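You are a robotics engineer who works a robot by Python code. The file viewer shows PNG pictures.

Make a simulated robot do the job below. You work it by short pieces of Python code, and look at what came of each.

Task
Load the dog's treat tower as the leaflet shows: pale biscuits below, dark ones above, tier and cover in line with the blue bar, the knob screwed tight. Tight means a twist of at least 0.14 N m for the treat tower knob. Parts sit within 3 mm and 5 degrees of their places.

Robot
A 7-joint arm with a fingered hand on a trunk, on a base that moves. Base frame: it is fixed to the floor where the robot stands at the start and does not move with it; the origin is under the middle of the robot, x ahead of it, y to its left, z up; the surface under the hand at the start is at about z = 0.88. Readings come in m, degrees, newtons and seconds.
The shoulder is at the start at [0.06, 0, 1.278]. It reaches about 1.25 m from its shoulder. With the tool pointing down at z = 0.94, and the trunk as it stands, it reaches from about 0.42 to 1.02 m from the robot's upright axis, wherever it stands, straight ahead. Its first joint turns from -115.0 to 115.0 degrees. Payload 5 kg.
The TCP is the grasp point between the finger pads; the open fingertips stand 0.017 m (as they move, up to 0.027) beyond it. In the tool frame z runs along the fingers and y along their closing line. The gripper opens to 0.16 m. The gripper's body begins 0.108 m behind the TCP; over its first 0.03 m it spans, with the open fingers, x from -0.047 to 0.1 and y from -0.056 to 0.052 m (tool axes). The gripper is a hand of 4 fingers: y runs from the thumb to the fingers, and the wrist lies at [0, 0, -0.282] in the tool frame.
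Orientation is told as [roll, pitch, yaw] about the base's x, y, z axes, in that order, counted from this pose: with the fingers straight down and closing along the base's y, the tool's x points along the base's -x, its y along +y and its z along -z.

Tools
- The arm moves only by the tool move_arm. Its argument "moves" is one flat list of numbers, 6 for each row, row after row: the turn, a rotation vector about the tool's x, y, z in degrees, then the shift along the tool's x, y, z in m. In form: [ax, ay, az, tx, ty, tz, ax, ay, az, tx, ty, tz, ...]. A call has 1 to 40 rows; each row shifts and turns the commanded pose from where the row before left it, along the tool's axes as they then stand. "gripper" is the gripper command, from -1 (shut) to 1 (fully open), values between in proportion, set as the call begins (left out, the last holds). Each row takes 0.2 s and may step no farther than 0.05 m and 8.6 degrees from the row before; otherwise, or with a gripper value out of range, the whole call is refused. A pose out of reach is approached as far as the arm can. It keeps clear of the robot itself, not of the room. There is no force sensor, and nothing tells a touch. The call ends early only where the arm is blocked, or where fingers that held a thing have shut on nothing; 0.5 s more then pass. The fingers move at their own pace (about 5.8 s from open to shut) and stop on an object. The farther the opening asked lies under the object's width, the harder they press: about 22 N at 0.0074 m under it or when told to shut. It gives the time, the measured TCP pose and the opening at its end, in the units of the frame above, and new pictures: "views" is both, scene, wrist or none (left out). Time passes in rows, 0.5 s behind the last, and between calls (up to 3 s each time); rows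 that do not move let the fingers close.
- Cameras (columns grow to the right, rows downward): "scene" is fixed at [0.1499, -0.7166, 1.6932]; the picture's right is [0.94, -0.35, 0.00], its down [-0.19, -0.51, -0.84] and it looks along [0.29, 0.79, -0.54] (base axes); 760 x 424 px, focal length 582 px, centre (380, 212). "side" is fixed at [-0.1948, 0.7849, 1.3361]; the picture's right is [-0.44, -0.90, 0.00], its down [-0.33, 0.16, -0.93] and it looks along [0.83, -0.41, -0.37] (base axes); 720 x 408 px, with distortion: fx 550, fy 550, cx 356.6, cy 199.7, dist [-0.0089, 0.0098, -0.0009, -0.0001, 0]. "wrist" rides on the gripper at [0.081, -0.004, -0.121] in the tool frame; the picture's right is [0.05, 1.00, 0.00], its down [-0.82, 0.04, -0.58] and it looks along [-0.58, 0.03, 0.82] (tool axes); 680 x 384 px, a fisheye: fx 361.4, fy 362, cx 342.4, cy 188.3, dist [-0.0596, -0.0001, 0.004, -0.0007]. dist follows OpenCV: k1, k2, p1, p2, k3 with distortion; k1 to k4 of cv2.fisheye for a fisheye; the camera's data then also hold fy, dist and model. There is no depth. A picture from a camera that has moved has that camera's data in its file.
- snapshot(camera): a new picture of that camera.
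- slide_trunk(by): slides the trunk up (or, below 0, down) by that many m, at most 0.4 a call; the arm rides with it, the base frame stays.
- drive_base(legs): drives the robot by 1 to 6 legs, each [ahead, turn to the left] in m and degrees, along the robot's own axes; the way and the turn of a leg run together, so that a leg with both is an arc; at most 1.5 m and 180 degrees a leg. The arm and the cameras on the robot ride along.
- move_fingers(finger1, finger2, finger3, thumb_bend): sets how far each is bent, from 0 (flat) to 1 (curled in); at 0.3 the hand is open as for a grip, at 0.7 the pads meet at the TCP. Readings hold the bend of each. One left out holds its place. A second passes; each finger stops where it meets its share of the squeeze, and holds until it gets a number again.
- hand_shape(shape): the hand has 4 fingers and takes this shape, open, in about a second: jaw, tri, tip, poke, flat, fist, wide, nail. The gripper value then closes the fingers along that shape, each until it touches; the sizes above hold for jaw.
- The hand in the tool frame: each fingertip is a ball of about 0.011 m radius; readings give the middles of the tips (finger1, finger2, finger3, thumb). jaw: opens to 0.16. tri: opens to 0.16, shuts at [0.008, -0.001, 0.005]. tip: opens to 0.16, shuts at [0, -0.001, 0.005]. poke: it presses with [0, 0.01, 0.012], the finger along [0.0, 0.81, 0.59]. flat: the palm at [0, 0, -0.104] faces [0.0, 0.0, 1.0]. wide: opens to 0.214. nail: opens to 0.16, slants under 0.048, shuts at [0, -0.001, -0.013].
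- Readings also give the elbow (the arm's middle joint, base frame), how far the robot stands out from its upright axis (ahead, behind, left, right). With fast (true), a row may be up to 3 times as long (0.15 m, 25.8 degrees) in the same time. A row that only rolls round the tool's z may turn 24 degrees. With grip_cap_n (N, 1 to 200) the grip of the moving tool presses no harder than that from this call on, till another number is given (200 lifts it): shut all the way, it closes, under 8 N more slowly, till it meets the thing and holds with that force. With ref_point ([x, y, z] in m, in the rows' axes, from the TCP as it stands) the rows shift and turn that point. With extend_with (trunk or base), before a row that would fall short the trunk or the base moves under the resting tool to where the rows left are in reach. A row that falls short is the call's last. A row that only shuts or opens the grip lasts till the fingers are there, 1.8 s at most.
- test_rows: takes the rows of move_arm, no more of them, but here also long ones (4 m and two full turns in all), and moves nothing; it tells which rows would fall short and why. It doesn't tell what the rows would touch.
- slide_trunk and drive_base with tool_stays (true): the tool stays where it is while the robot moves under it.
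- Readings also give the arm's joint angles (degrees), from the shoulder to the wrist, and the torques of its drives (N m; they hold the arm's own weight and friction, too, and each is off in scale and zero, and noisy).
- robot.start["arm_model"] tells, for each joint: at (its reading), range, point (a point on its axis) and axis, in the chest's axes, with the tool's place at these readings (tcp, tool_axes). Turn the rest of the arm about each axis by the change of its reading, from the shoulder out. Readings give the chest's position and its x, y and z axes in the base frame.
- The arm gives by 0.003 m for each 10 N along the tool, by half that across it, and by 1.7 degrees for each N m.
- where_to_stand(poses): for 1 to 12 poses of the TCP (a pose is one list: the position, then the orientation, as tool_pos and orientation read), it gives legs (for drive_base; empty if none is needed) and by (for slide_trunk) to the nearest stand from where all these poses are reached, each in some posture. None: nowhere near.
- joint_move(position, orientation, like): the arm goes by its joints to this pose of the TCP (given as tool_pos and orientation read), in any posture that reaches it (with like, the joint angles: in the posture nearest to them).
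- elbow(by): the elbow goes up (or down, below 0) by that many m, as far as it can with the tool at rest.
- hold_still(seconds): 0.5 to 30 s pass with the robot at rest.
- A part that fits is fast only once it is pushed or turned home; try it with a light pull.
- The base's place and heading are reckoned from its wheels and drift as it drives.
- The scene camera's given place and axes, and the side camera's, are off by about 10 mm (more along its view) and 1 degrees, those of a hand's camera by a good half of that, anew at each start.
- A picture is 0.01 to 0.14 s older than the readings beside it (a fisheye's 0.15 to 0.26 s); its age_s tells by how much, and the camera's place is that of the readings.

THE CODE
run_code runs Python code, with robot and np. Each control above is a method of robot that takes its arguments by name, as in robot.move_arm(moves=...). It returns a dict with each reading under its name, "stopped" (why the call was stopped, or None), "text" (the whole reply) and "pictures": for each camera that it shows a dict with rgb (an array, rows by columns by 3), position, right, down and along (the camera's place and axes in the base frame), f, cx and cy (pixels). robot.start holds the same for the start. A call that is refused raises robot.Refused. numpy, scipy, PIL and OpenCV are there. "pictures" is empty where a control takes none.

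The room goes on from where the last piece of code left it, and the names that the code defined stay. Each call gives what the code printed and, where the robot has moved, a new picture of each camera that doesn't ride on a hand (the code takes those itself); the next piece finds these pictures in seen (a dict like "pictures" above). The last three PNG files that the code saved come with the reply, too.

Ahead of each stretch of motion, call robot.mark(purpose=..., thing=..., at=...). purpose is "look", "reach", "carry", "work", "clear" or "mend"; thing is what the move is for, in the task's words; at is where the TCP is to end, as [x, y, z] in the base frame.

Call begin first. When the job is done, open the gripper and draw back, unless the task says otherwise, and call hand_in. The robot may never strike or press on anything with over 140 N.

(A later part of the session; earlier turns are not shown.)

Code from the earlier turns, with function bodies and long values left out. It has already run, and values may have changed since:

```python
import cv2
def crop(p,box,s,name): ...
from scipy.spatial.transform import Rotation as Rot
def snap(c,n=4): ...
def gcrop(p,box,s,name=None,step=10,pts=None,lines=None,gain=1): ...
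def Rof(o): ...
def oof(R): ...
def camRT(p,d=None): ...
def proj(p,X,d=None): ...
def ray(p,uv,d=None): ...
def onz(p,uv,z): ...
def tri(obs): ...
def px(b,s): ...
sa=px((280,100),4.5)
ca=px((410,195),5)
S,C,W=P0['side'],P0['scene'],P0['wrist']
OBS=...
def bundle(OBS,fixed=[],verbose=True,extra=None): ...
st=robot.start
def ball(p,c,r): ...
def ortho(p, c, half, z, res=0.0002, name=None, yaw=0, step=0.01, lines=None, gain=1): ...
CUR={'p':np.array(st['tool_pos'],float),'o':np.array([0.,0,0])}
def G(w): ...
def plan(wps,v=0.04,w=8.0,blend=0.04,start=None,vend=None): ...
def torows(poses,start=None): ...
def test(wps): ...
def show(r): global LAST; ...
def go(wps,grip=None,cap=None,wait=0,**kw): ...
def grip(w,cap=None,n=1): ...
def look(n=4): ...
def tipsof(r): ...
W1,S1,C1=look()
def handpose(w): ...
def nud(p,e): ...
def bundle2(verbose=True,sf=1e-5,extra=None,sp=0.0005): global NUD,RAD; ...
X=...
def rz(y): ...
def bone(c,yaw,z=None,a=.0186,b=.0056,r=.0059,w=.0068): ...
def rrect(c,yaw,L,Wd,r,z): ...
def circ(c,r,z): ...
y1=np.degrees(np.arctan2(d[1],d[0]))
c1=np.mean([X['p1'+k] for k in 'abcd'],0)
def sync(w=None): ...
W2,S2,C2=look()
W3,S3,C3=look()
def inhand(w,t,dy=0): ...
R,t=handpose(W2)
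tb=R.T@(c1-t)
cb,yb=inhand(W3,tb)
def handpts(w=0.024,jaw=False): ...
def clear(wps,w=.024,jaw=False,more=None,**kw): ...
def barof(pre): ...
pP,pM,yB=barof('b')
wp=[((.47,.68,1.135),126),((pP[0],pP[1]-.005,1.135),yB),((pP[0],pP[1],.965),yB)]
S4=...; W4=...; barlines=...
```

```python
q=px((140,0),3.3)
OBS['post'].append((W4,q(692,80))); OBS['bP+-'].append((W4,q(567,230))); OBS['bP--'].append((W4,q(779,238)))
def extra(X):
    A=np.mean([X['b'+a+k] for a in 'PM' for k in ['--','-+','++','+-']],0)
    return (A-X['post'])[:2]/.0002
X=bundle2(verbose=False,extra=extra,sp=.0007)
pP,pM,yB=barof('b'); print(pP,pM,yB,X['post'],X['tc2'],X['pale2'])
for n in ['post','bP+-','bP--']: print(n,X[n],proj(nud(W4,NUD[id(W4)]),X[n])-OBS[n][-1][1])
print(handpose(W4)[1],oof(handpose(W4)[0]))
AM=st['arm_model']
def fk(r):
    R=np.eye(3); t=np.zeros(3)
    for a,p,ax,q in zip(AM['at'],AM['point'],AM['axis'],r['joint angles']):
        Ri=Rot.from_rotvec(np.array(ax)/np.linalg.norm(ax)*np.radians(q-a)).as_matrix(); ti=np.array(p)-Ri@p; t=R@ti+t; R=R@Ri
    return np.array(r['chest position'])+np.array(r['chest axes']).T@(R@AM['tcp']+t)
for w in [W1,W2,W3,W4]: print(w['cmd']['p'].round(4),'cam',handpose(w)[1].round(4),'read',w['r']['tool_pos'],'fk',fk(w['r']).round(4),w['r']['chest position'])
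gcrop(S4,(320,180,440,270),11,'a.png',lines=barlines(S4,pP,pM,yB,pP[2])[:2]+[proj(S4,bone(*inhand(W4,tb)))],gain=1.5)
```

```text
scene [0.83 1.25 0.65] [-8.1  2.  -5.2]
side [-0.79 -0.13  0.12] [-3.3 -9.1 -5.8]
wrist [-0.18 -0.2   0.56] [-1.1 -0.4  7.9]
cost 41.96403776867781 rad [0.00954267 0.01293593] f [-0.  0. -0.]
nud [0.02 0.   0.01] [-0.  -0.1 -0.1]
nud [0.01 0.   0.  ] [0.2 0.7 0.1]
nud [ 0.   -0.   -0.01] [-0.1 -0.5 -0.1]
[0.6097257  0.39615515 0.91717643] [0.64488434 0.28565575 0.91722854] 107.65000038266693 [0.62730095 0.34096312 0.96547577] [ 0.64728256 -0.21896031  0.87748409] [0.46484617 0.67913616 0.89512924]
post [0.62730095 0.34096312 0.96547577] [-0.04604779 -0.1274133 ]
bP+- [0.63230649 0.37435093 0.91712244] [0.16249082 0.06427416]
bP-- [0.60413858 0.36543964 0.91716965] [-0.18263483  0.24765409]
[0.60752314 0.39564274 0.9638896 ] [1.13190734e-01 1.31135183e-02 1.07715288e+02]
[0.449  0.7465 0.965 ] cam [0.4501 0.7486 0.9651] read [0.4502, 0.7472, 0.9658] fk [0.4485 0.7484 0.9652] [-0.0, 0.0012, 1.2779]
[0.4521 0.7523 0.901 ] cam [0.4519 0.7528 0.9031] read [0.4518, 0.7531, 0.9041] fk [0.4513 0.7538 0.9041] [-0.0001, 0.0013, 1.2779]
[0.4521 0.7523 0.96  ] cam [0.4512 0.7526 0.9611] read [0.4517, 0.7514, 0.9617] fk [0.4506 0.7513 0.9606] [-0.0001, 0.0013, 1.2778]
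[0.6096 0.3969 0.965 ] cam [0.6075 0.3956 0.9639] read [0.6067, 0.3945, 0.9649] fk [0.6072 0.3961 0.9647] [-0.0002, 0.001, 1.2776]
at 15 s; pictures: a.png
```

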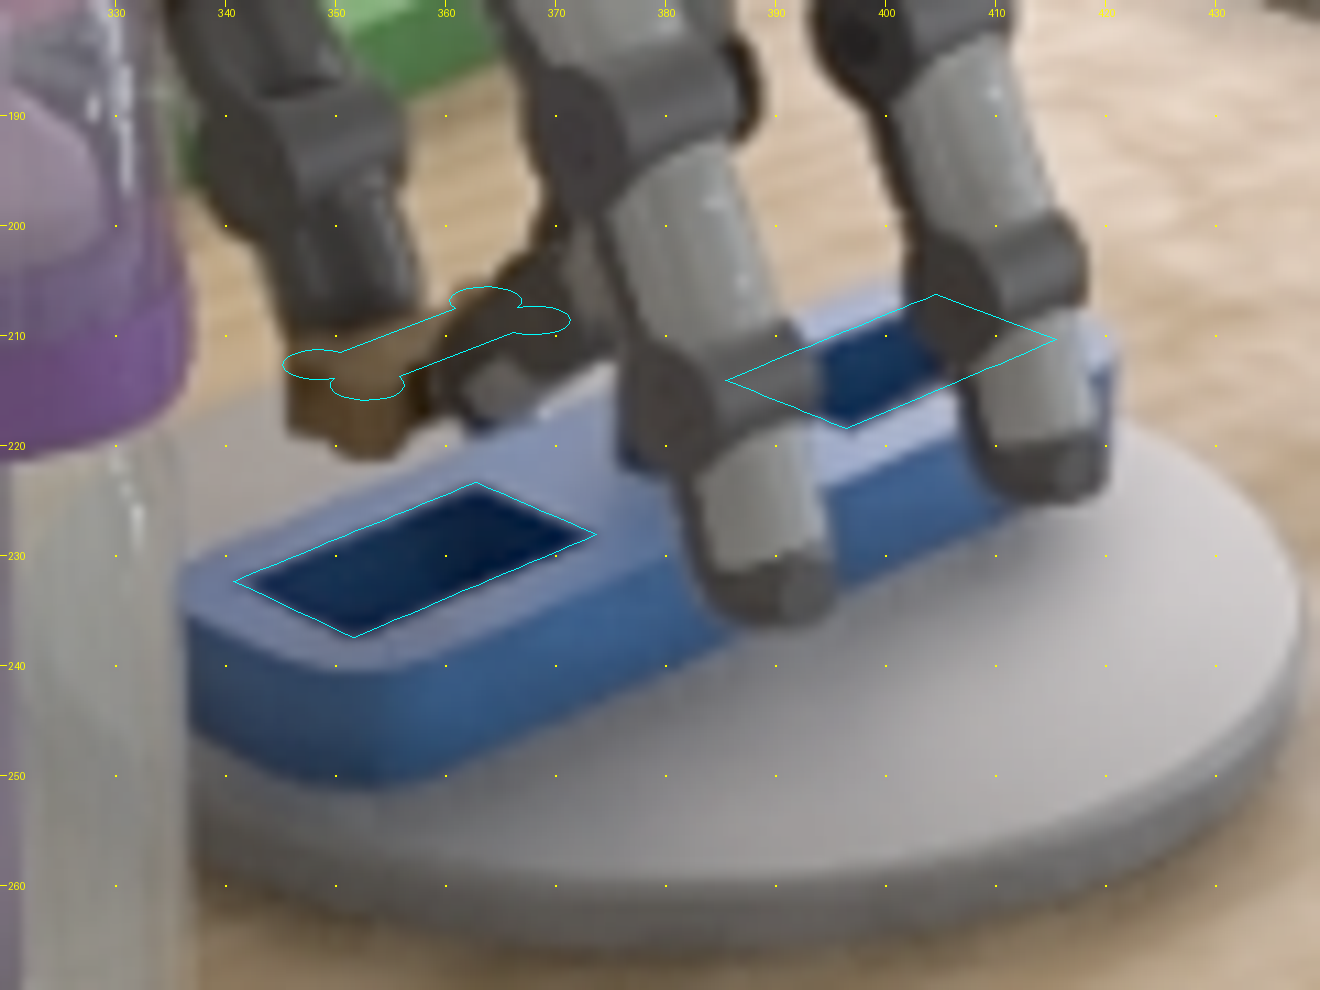

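```python
sync(nud(W4,NUD[id(W4)]))
tb[0]=0.0002
tgt=pP-Rof([0,0,yB])@np.r_[tb[:2],0]
go([((tgt[0],tgt[1],.935),yB)],v=.015)
W5,S5,C5=look()
print(handpose(W5)[1])
cb,yb=inhand(W5,tb)
gcrop(W5,(240,60,460,260),5,'a.png',step=20,lines=barlines(W5,pP,pM,yB,pP[2])[:1]+[proj(W5,bone(cb,yb,pP[2]))],gain=1.5)
gcrop(S5,(320,180,440,270),11,'b.png',gain=1.5)
```

```text
sync d [-1.9 -0.6 -1. ] [ 0.11 -0.    0.03]
stopped None | time 16.5 | tool_pos [0.6109, 0.3978, 0.9374] | orientation [-0.1, -0.1, 107.6] | width 0.0102 | bend [0.22, 0.68, 0.22, 0.67] | fingertips [[0.0302, 0.101, 0.0022], [0.001, 0.0148, 0.0062], [-0.0298, 0.1013, 0.0024], [0.0001, -0.0178, 0.0037]] | joint angles [-12.0, 52.6, 32.8, 100.6, -42.3, 39.7, -129.3] | joint torques [-1.37, -41.19, 9.92, -8.42, 0.37, -0.36, 0.22] | cmd [0.6098 0.3964 0.935 ] [  0.    0.  107.7]
[0.61046591 0.39608181 0.93643336]
at 16 s; pictures: scene, side, a.png, b.png
```

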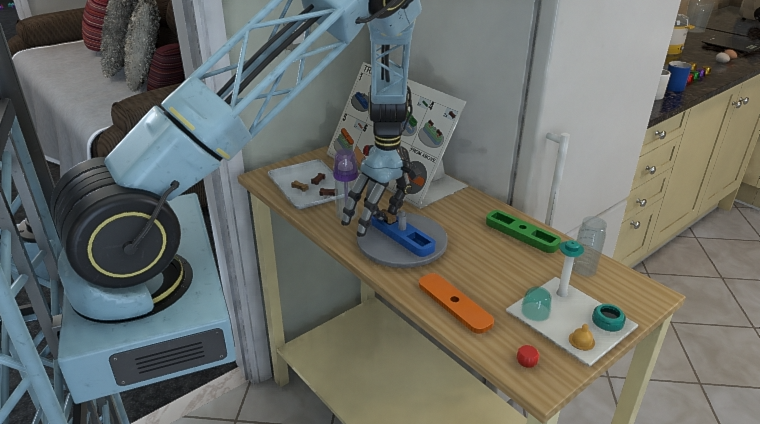

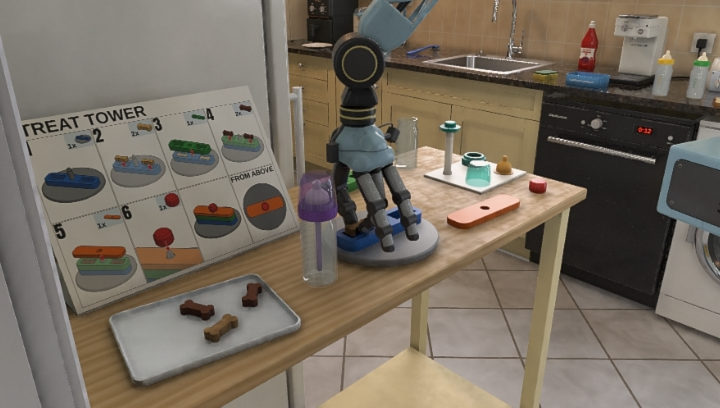

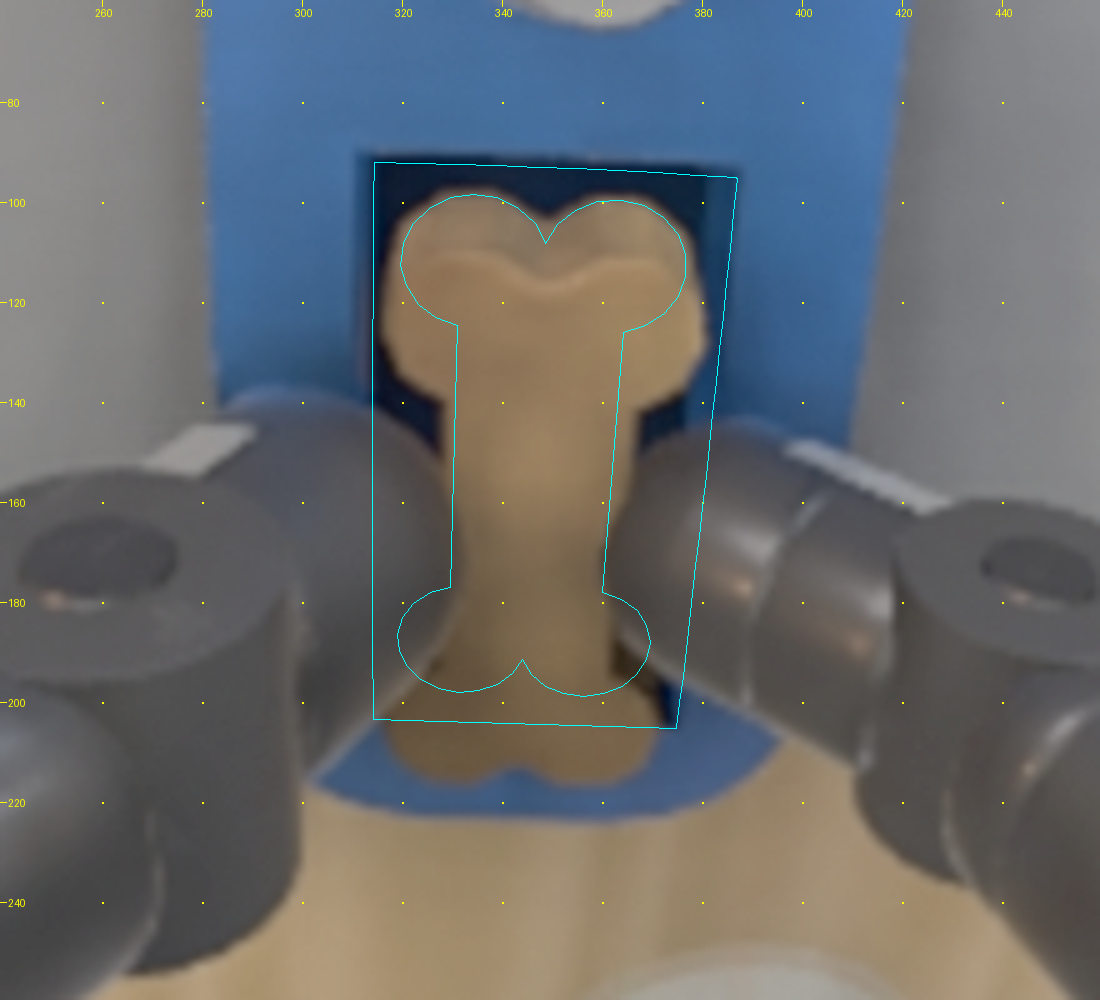

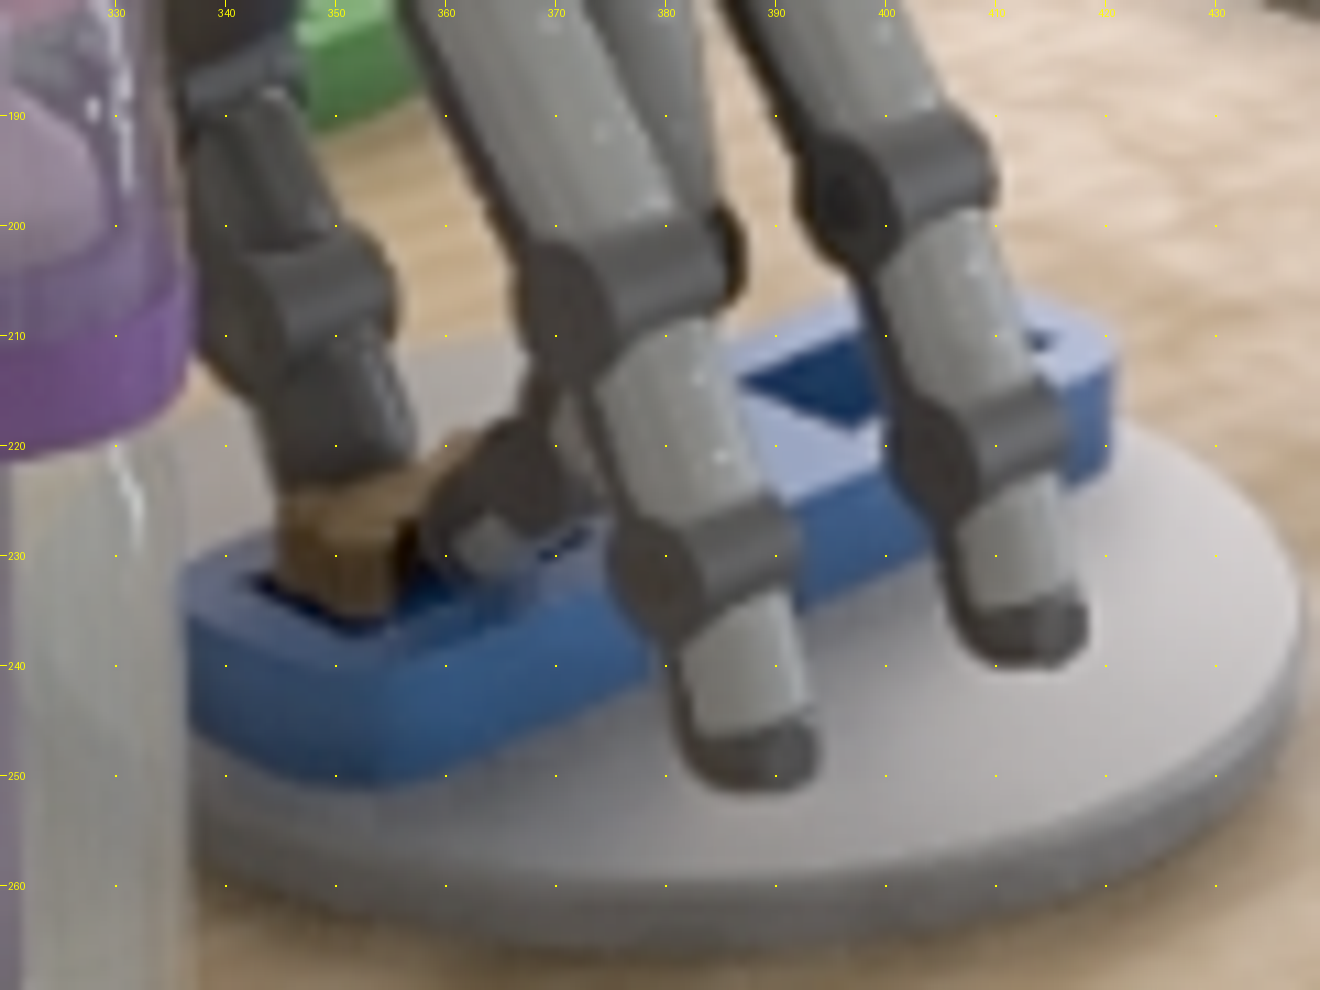

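```python
robot.mark(purpose='clear',thing='pale biscuit',at=CUR['p'].tolist())
grip(0.027)
W6,S6,C6=look()
gcrop(W6,(240,60,460,260),5,'a.png',step=20,lines=barlines(W6,pP,pM,yB,pP[2])[:1]+[proj(W6,bone(pP,yB,pP[2]-.003))],gain=1.5)
gcrop(S6,(320,180,440,270),8,'b.png',gain=1.5)
```

```text
stopped None | time 18.2 | tool_pos [0.6109, 0.3979, 0.9371] | orientation [0.0, -0.1, 107.6] | width 0.0289 | bend [0.03, 0.63, 0.03, 0.63] | fingertips [[0.0302, 0.1243, -0.0141], [0.0003, 0.0247, 0.0058], [-0.0295, 0.123, -0.0147], [0.0002, -0.0261, 0.0033]] | joint angles [-12.0, 52.6, 32.8, 100.6, -42.2, 39.7, -129.3] | joint torques [-0.82, -40.67, 9.7, -8.83, 0.33, -0.04, 0.19] | cmd [0.6098 0.3964 0.935 ] [  0.    0.  107.7]
at 18 s; pictures: scene, side, a.png, b.png
```

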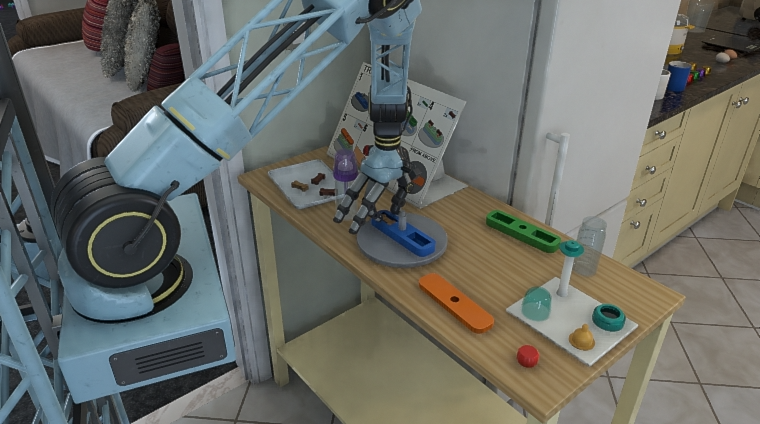

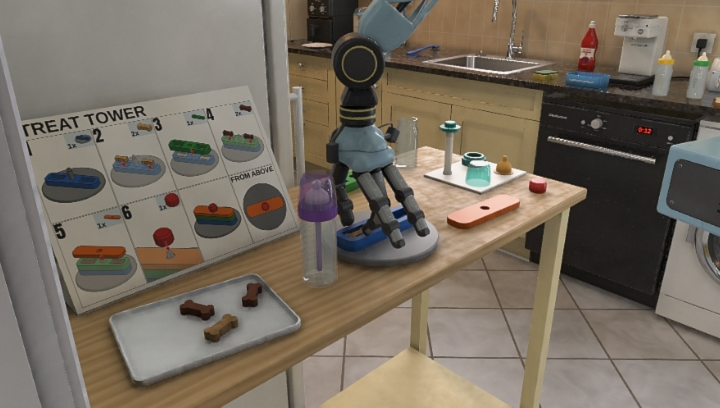

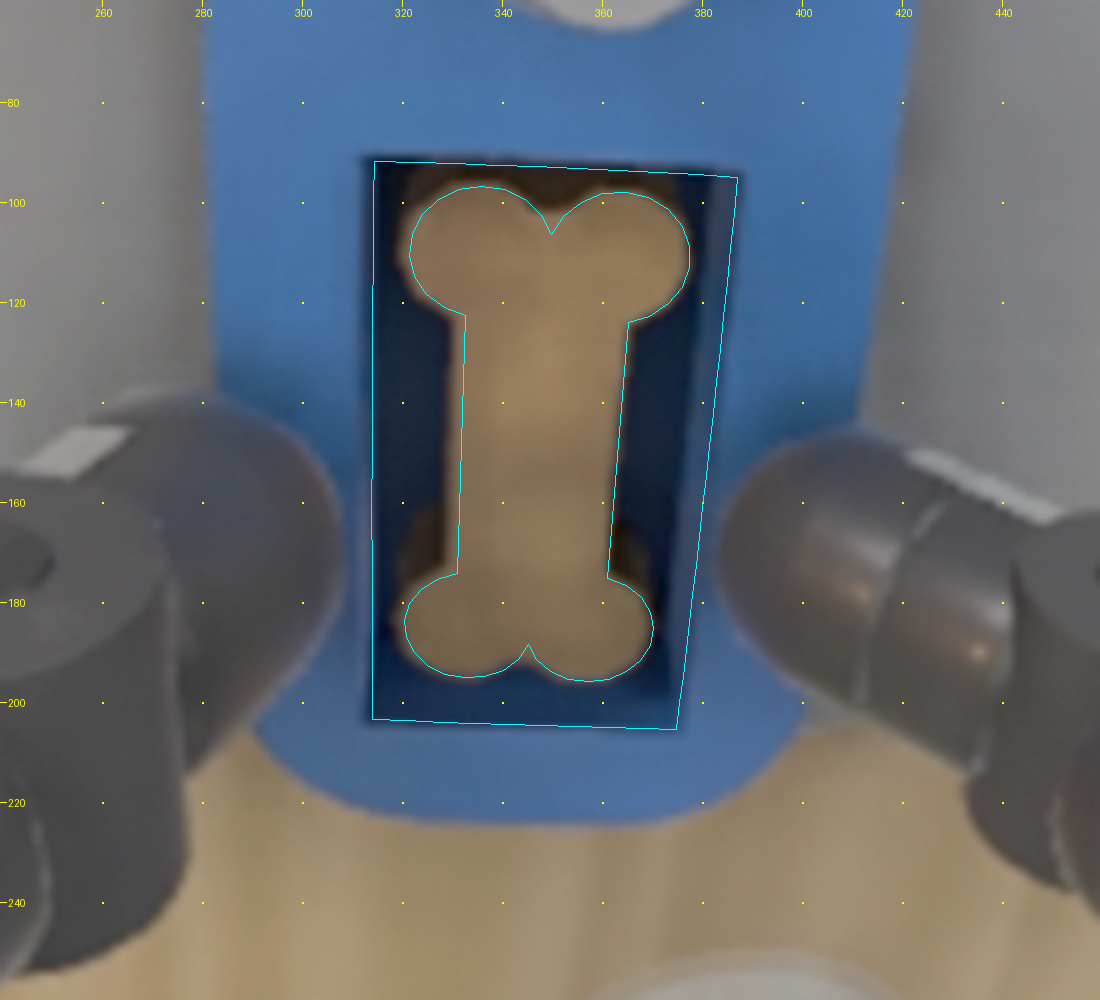

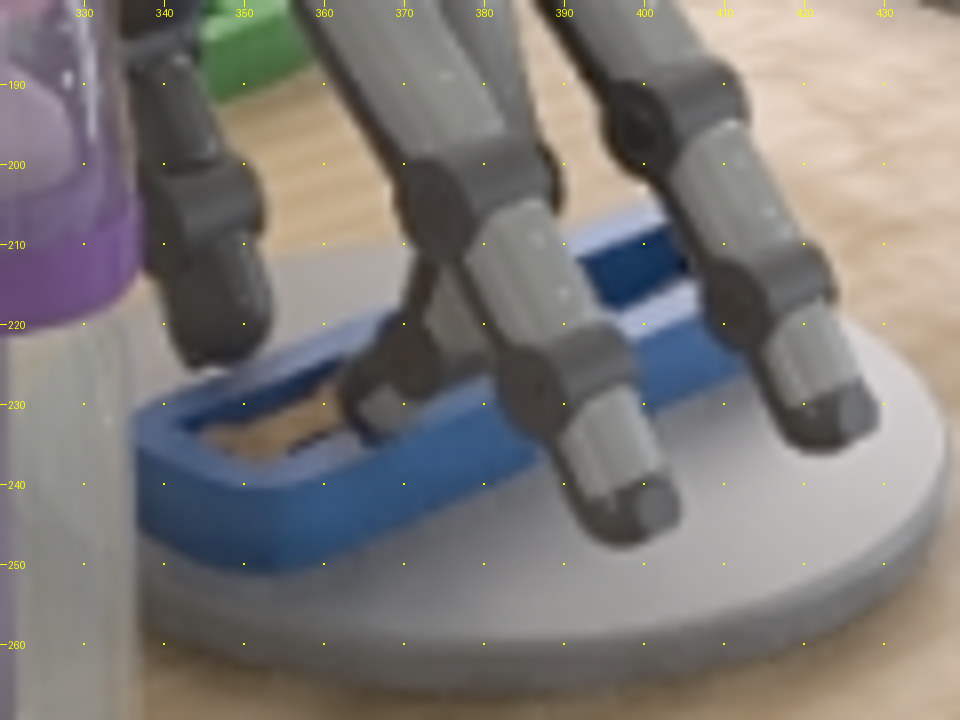

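```python
c2=X['pale2'].copy(); y2=124.
robot.mark(purpose='reach',thing='pale biscuit',at=[c2[0],c2[1],.902])
g2=c2+Rof([0,0,y2])@[0,.0015,0]
wp=[((pP[0],pP[1]-.005,1.135),yB),((g2[0],g2[1]+.01,1.135),y2),((g2[0],g2[1],.945),y2)]
if clear(wp,blend=.08)>.025:
    go(wp,blend=.08,v=.04,grip=.023)
    W7,S7,C7=look(); print(handpose(W7)[1])
    gcrop(W7,(140,0,560,300),3.3,'a.png',step=20,lines=[proj(W7,bone(c2,y2)),proj(W7,bone(X['dark1'],42)),proj(W7,bone(X['dark2'],-27))],gain=1.3)
```

```text
19 rows {'bottle': (0.038, [0.61, 0.396, 0.946, 107.65])}
stopped None | time 22.5 | tool_pos [0.4636, 0.6783, 0.9466] | orientation [-0.1, -0.3, 124.1] | width 0.0246 | bend [0.01, 0.64, 0.01, 0.64] | fingertips [[0.0304, 0.1248, -0.0147], [-0.0002, 0.0218, 0.0063], [-0.0297, 0.1249, -0.015], [0.0, -0.0248, 0.0034]] | joint angles [-36.7, 61.9, 37.9, 80.4, -43.0, 52.5, -127.8] | joint torques [-0.68, -46.52, 11.58, -10.45, 0.25, -0.14, 0.14] | cmd [0.4636 0.6783 0.945 ] [  0.   0. 124.]
[0.46326041 0.67693079 0.94557363]
at 22 s; pictures: scene, side, a.png
```

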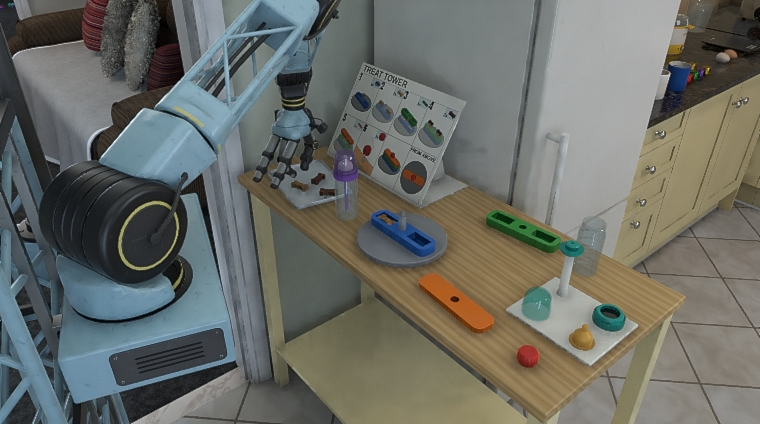

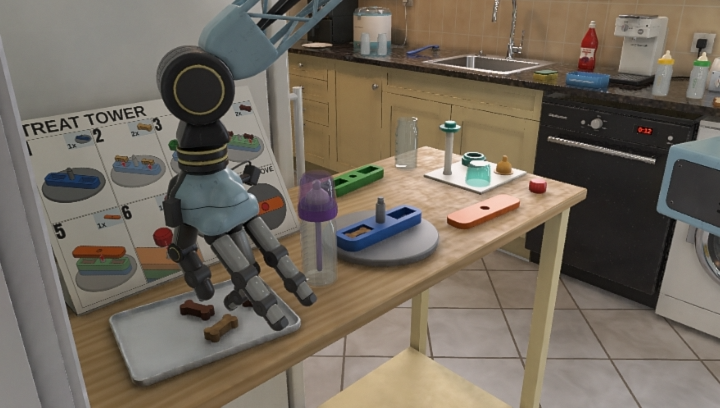

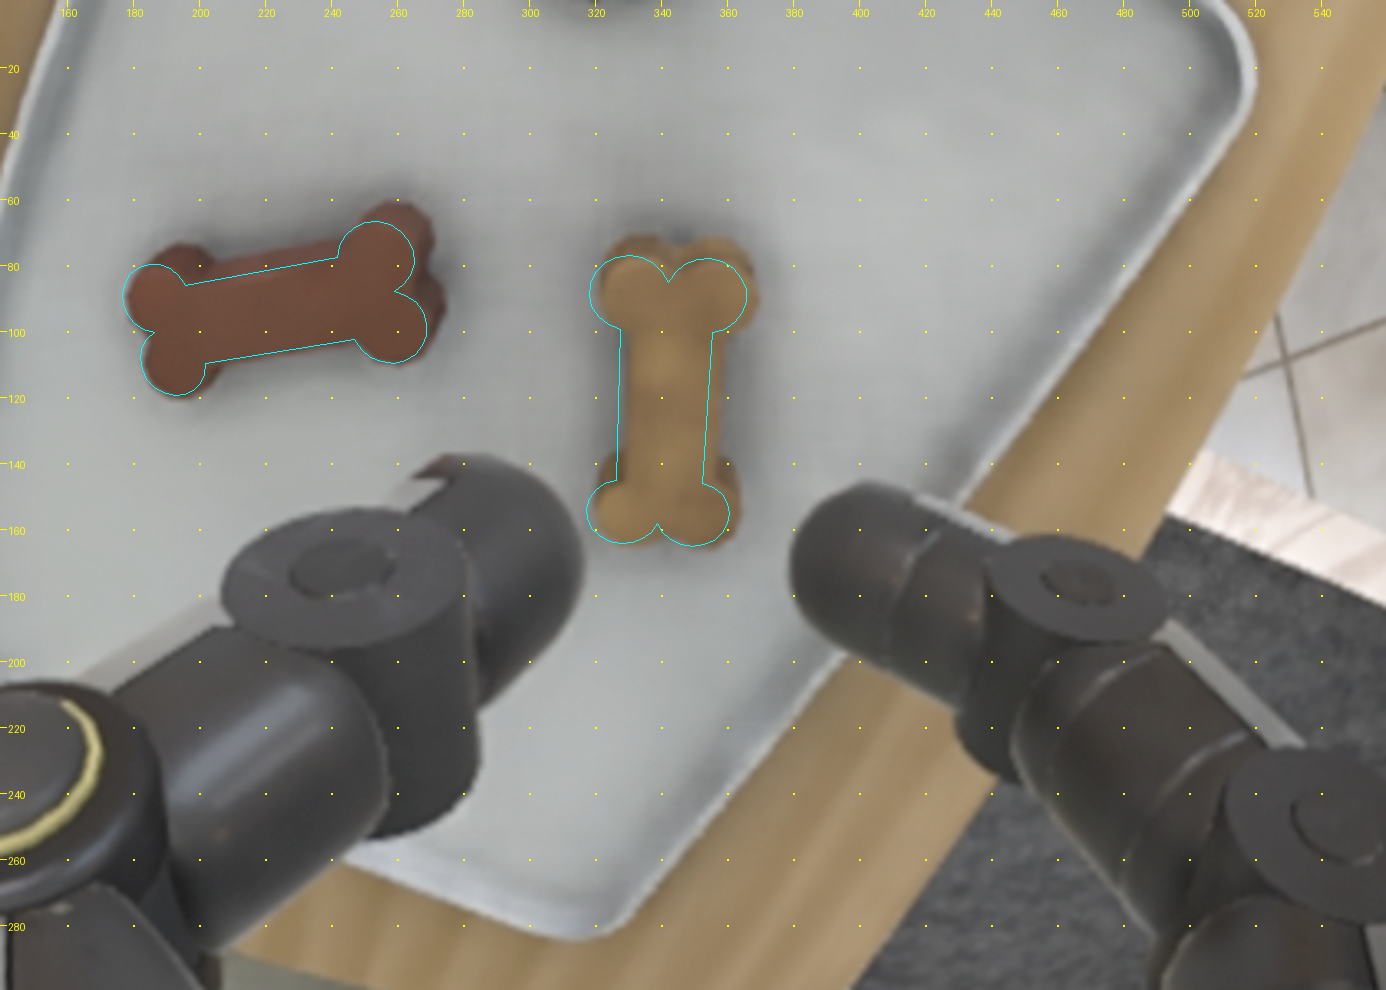

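```python
from scipy.optimize import minimize
BK=dict(a=.0186,b=.0055,r=.0062,w=.007)
def fitbone(w,c,yaw,freez=False):
    a=w['rgb'].astype(float); m=np.clip(((a[...,0]-a[...,2])/(a[...,0]+a[...,2]+1)-.06)/.1,0,1)
    uv=proj(w,bone(c,yaw)); lo=np.maximum(0,uv.min(0)-22).astype(int); hi=np.minimum([680,384],uv.max(0)+18).astype(int); k=4
    M=cv2.resize(m[lo[1]:hi[1],lo[0]:hi[0]],None,fx=k,fy=k,interpolation=cv2.INTER_LINEAR)
    def f(x):
        im=np.zeros(M.shape,np.uint8); cc_=c+np.r_[x[:2],x[3] if freez else 0]*.001
        for dz in np.linspace(0,.012,7): cv2.fillPoly(im,[np.round(((proj(w,bone(cc_,yaw+x[2],cc_[2]-dz,**BK))-lo+.5)*k-.5)*16).astype(np.int32)],1,shift=4)
        return np.abs(im-M).sum()
    n=4 if freez else 3
    s=minimize(f,np.zeros(n),method='Nelder-Mead',options=dict(initial_simplex=np.r_[np.zeros((1,n)),2*np.eye(n)],xatol=.03,fatol=2))
    return c+np.r_[s.x[:2],s.x[3] if freez else 0]*.001,yaw+s.x[2]
c2,y2=fitbone(W7,c2,y2); print(c2,y2); d1,yd1=fitbone(W7,X['dark1'],42); print(d1,yd1)
sync(W7)
g2=c2+Rof([0,0,y2])@[0,.0015,0]
th=g2+Rof([0,0,y2])@[0,-.025,0]; print('thumb gap to dark',np.linalg.norm(bone(d1,yd1,**BK)[:,:2]-th[:2],axis=1).min()-.014)
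if np.linalg.norm((c2-X['pale2'])[:2])<.003:
    go([((g2[0],g2[1],.9005),y2)],v=.02)
    grip(0,cap=5)
    W8,S8,C8=look(2); print(handpose(W8)[1])
    gcrop(W8,(180,60,480,260),4,'a.png',lines=[proj(W8,bone(*inhand(W8,tb))),proj(W8,bone(d1,yd1))],gain=1.3)
    if .008<LAST['width']<.015:
        robot.mark(purpose='carry',thing='pale biscuit',at=[pM[0],pM[1],.936])
        go([((g2[0],g2[1],.96),y2)],v=.02)
        W9,S9,C9=look(2)
        gcrop(W9,(180,60,480,260),4,'b.png',lines=[proj(W9,bone(*inhand(W9,tb))),proj(W9,bone(d1,yd1))],gain=1.3)
```

```text
[0.46330457 0.67859897 0.89512924] 124.0803846429489
[0.52325536 0.70031086 0.89516652] 42.51884267742591
sync d [-0.3 -1.4  0.6] [-0.12 -0.06  0.16]
thumb gap to dark 0.002860901304961862
stopped None | time 23.5 | tool_pos [0.4646, 0.6803, 0.9031] | orientation [-0.1, -0.3, 124.1] | width 0.0247 | bend [0.01, 0.64, 0.01, 0.64] | fingertips [[0.0304, 0.1248, -0.0147], [-0.0002, 0.0218, 0.0063], [-0.0297, 0.1249, -0.015], [0.0, -0.0248, 0.0034]] | joint angles [-37.7, 65.2, 36.3, 79.2, -44.3, 50.0, -127.2] | joint torques [-1.64, -47.45, 11.69, -9.31, 0.44, -0.08, 0.17] | cmd [0.4621 0.6778 0.9005] [  0.    0.  124.1]
stopped None | time 25.0 | tool_pos [0.4645, 0.6803, 0.903] | orientation [-0.2, -0.3, 124.1] | width 0.0125 | bend [0.12, 0.68, 0.12, 0.67] | fingertips [[0.0299, 0.1128, -0.0066], [0.0009, 0.0164, 0.0056], [-0.0305, 0.113, -0.0058], [0.0001, -0.0181, 0.0036]] | joint angles [-37.8, 65.1, 36.3, 79.3, -44.5, 49.8, -127.1] | joint torques [-0.46, -46.0, 11.48, -8.86, 0.57, -0.02, 0.13] | cmd [0.4621 0.6778 0.9005] [  0.    0.  124.1]
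[0.46494618 0.6808008  0.90238472]
stopped None | time 26.5 | tool_pos [0.4615, 0.6803, 0.9629] | orientation [-0.1, -0.3, 124.1] | width 0.012 | bend [0.23, 0.67, 0.23, 0.67] | fingertips [[0.0294, 0.0996, 0.0028], [0.0009, 0.0164, 0.0056], [-0.0303, 0.1001, 0.0028], [0.0001, -0.0167, 0.0042]] | joint angles [-36.6, 60.8, 38.4, 80.4, -42.2, 53.4, -128.1] | joint torques [-0.79, -46.96, 12.13, -10.47, 0.3, 0.01, 0.13] | cmd [0.4621 0.6778 0.96  ] [  0.    0.  124.1]
at 26 s; pictures: scene, side, a.png, b.png
```

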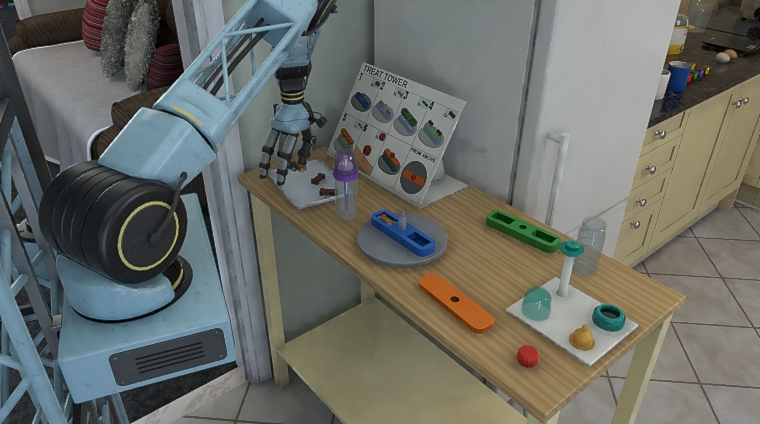

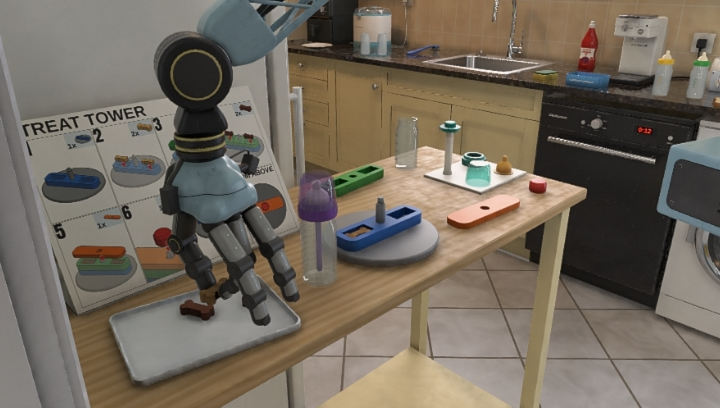

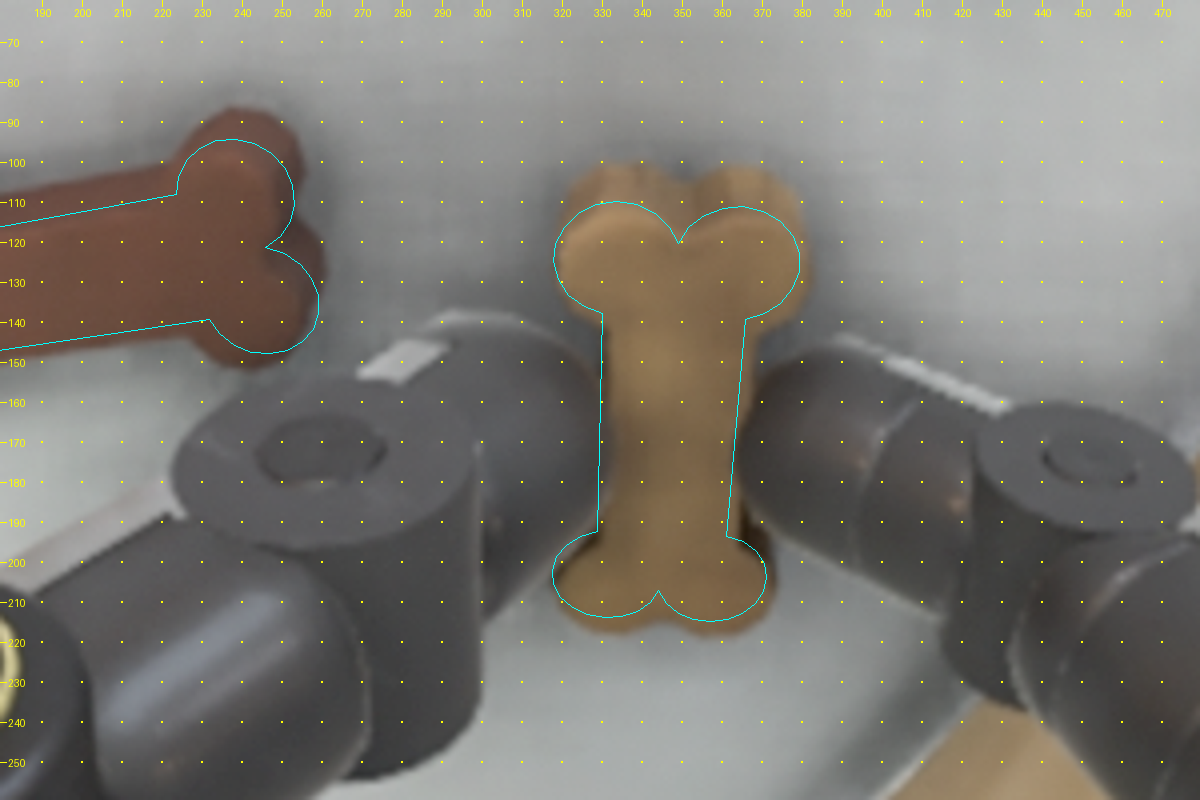

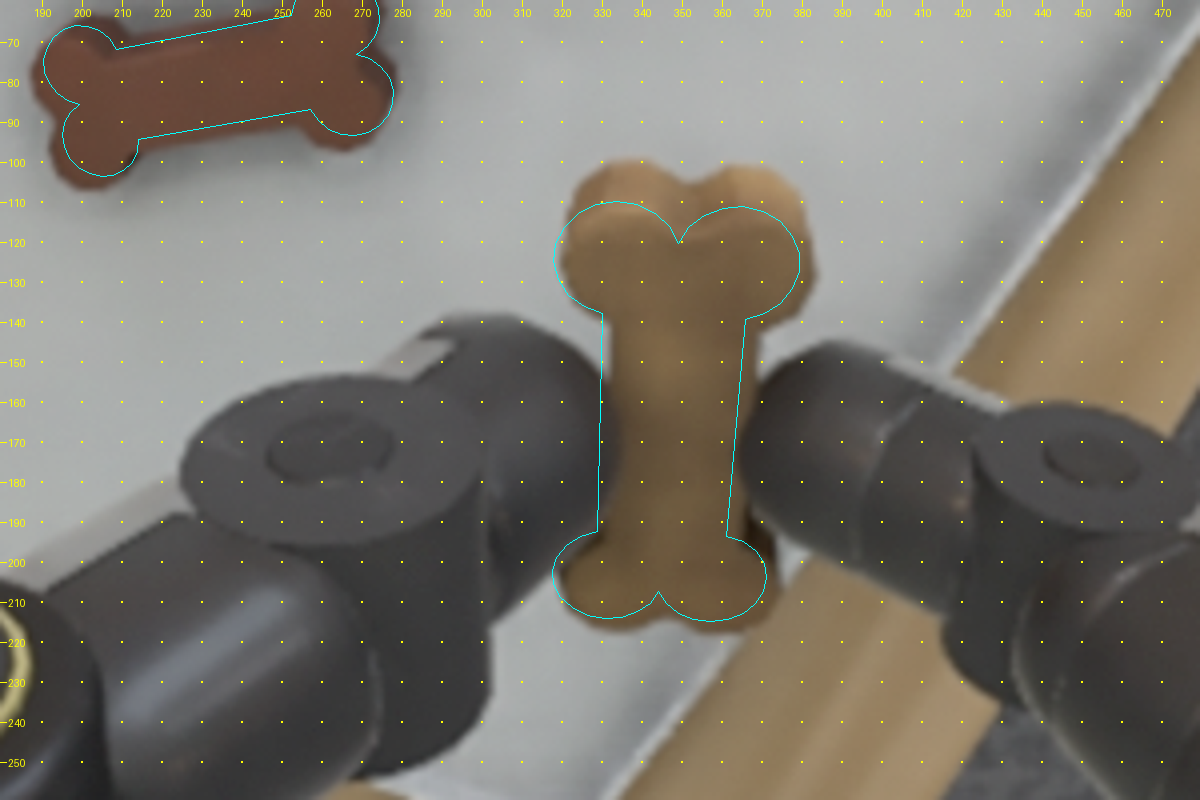

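```python
tb=np.array([-.0003,.001,.007])
tgt=pM-Rof([0,0,yB])@np.r_[tb[:2],0]
wp=[((.465,.67,1.135),122),((.632,.325,1.135),yB),((tgt[0],tgt[1],1.02),yB),((tgt[0],tgt[1],.955),yB)]
if clear(wp,blend=.08)>.025:
    go(wp,blend=.08,v=.035)
    W10,S10,C10=look(); print(handpose(W10)[1],fk(LAST))
    gcrop(W10,(200,20,500,260),4,'a.png',step=20,lines=barlines(W10,pP,pM,yB,pP[2])[:2]+[proj(W10,bone(*inhand(W10,tb))),proj(W10,bone(*inhand(W10,tb),pP[2]))],gain=1.3)
```

```text
20 rows {'bottle': (0.047, [0.556, 0.482, 1.135, 114.175])}
stopped None | time 31.2 | tool_pos [0.6464, 0.2871, 0.9563] | orientation [0.0, 0.0, 107.6] | width 0.0119 | bend [0.23, 0.67, 0.23, 0.67] | fingertips [[0.0294, 0.0996, 0.0028], [0.0009, 0.0164, 0.0056], [-0.0303, 0.1001, 0.0028], [0.0001, -0.0167, 0.0042]] | joint angles [-1.3, 49.2, 33.3, 104.8, -41.6, 39.0, -138.5] | joint torques [-1.07, -40.14, 10.52, -8.73, 0.28, -0.17, 0.04] | cmd [0.6459 0.2857 0.955 ] [  0.    0.  107.7]
[0.64644027 0.28802679 0.95490226] [0.64683591 0.28780973 0.95628717]
at 31 s; pictures: scene, side, a.png
```

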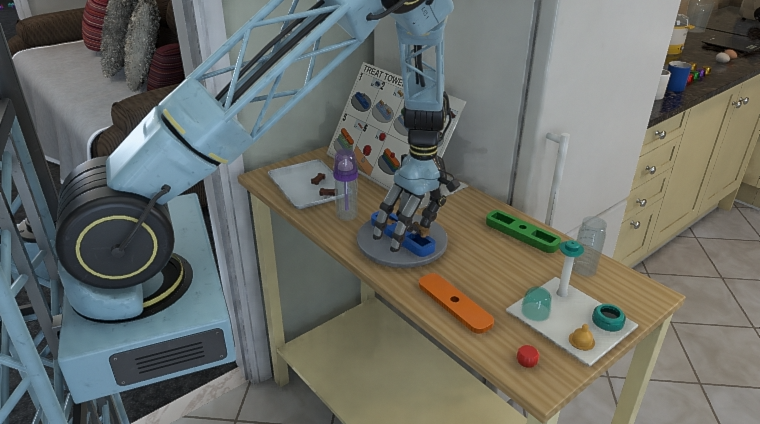

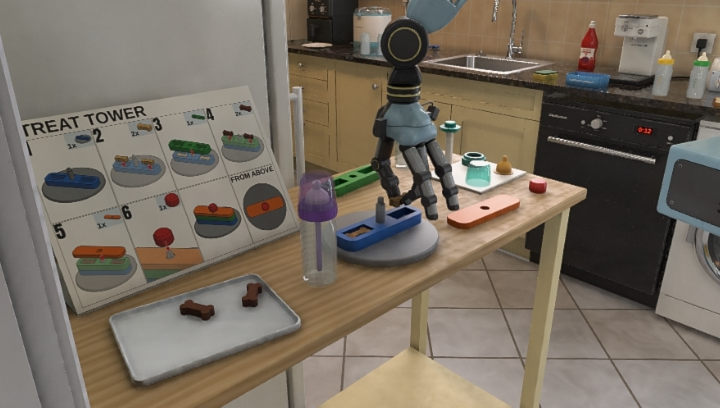

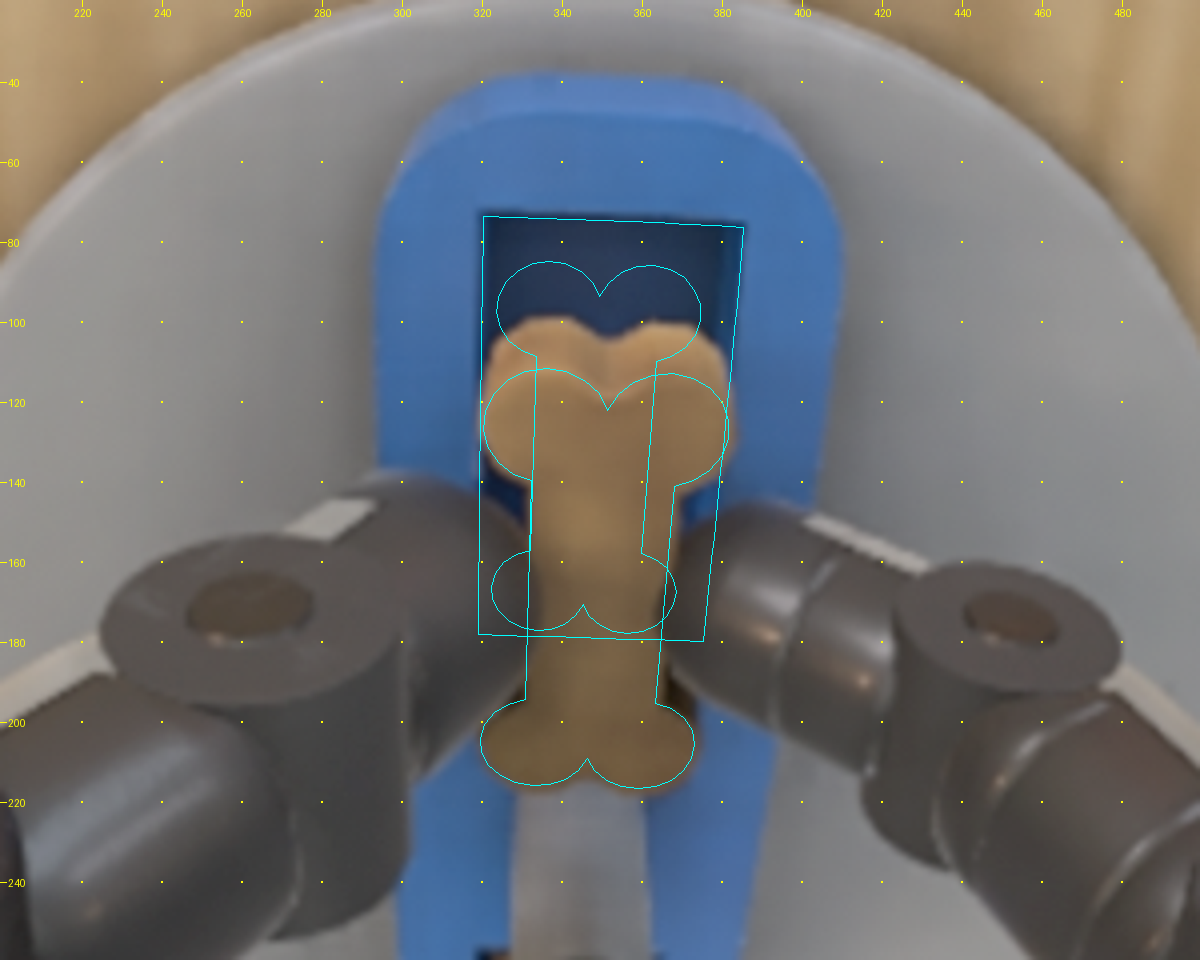

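```python
q=px((200,20),4)
OBS['bM+-'].append((W10,q(477,209))); OBS['bM--'].append((W10,q(746,221)))
sync(W10)
go([((tgt[0]-.0002,tgt[1]-.0002,.9345),yB)],v=.015)
W11,S11,C11=look(2); print(handpose(W11)[1])
gcrop(W11,(240,60,460,260),4,'a.png',step=20,lines=barlines(W11,pP,pM,yB,pP[2])[:2],gain=1.5)
```

```text
sync d [ 0.5  2.4 -0.1] [ 0.2   0.22 -0.06]
stopped None | time 32.2 | tool_pos [0.647, 0.2847, 0.9369] | orientation [-0.1, 0.0, 107.6] | width 0.0119 | bend [0.23, 0.67, 0.23, 0.67] | fingertips [[0.0294, 0.0996, 0.0028], [0.0009, 0.0164, 0.0056], [-0.0303, 0.1001, 0.0028], [0.0001, -0.0167, 0.0042]] | joint angles [-1.8, 50.6, 32.1, 104.9, -42.8, 37.3, -137.8] | joint torques [-1.01, -40.91, 9.24, -8.43, 0.27, -0.16, 0.19] | cmd [0.6457 0.2855 0.9345] [  0.    0.  107.7]
[0.64702015 0.28369253 0.93650226]
at 32 s; pictures: scene, side, a.png
```

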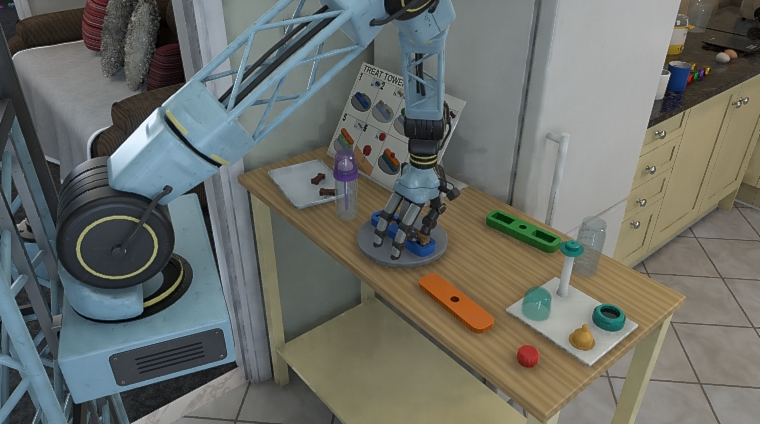

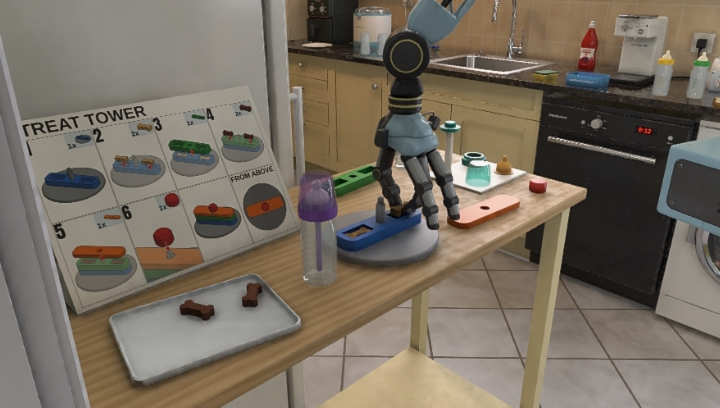

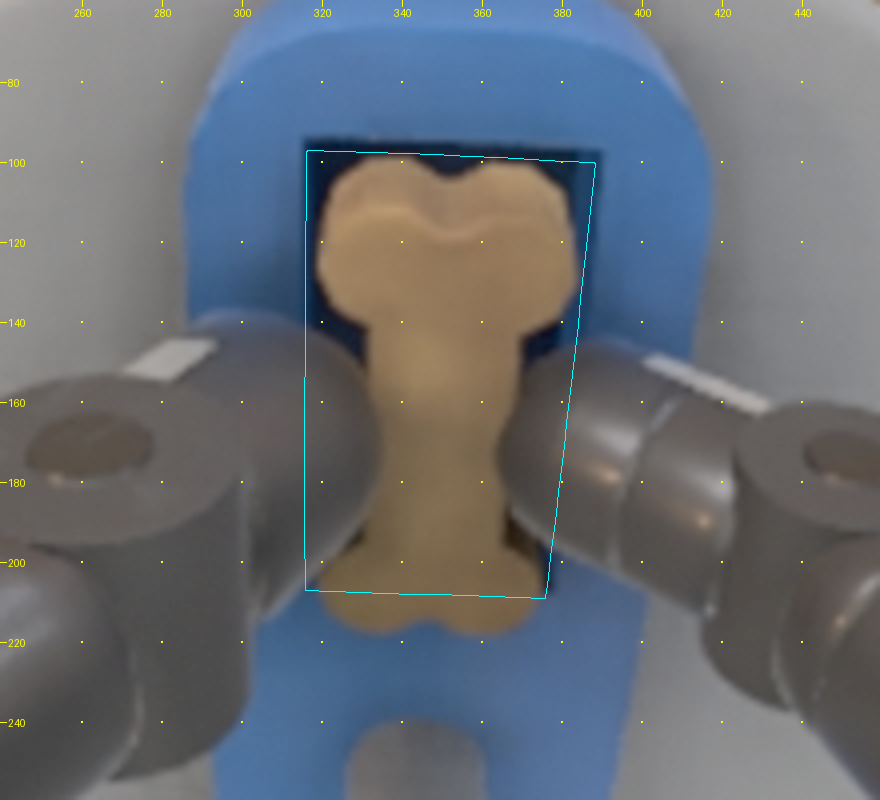

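```python
robot.mark(purpose='clear',thing='pale biscuit',at=CUR['p'].tolist())
grip(0.027)
W12,S12,C12=look()
gcrop(W12,(240,40,460,340),3.5,'a.png',step=20,lines=barlines(W12,pP,pM,yB,pP[2])[:2],gain=1.5)
gP,gM,yG=barof('g'); print(gP,gM,yG,X['gh'],X['oh'],X['knob'])
gcrop(C12,(470,195,620,290),8,'b.png',lines=barlines(C12,gP,gM,yG,gP[2])[:2]+[proj(C12,rrect((gP+gM)/2,yG,.192,.052,.018,z)) for z in (gP[2],gP[2]-.021)])
print('glass',tri([(S,sa(567,296)),(C,ca(873,375))]),tri([(S,sa(571,86)),(C,ca(923,140))]))
```

```text
stopped None | time 33.9 | tool_pos [0.6472, 0.2848, 0.9367] | orientation [-0.1, 0.0, 107.6] | width 0.0278 | bend [0.02, 0.63, 0.02, 0.63] | fingertips [[0.0298, 0.1239, -0.0138], [0.0006, 0.0243, 0.0058], [-0.0296, 0.1241, -0.0148], [-0.0005, -0.0273, 0.0045]] | joint angles [-1.9, 50.7, 32.1, 104.8, -42.8, 37.4, -137.7] | joint torques [-1.23, -40.33, 9.55, -8.35, 0.25, -0.12, 0.11] | cmd [0.6457 0.2855 0.9345] [  0.    0.  107.7]
[0.89290482 0.31259612 0.90068198] [0.94133618 0.20632556 0.90069506] 114.50048056409902 [0.91576849 0.25929179 0.90066532] [0.63615609 0.0883636  0.89382076] [ 0.68597498 -0.1023253   0.90442905]
glass [0.96629825 0.08179243 0.88220159] [0.96571465 0.08464919 1.00707823]
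at 34 s; pictures: scene, side, a.png, b.png
```

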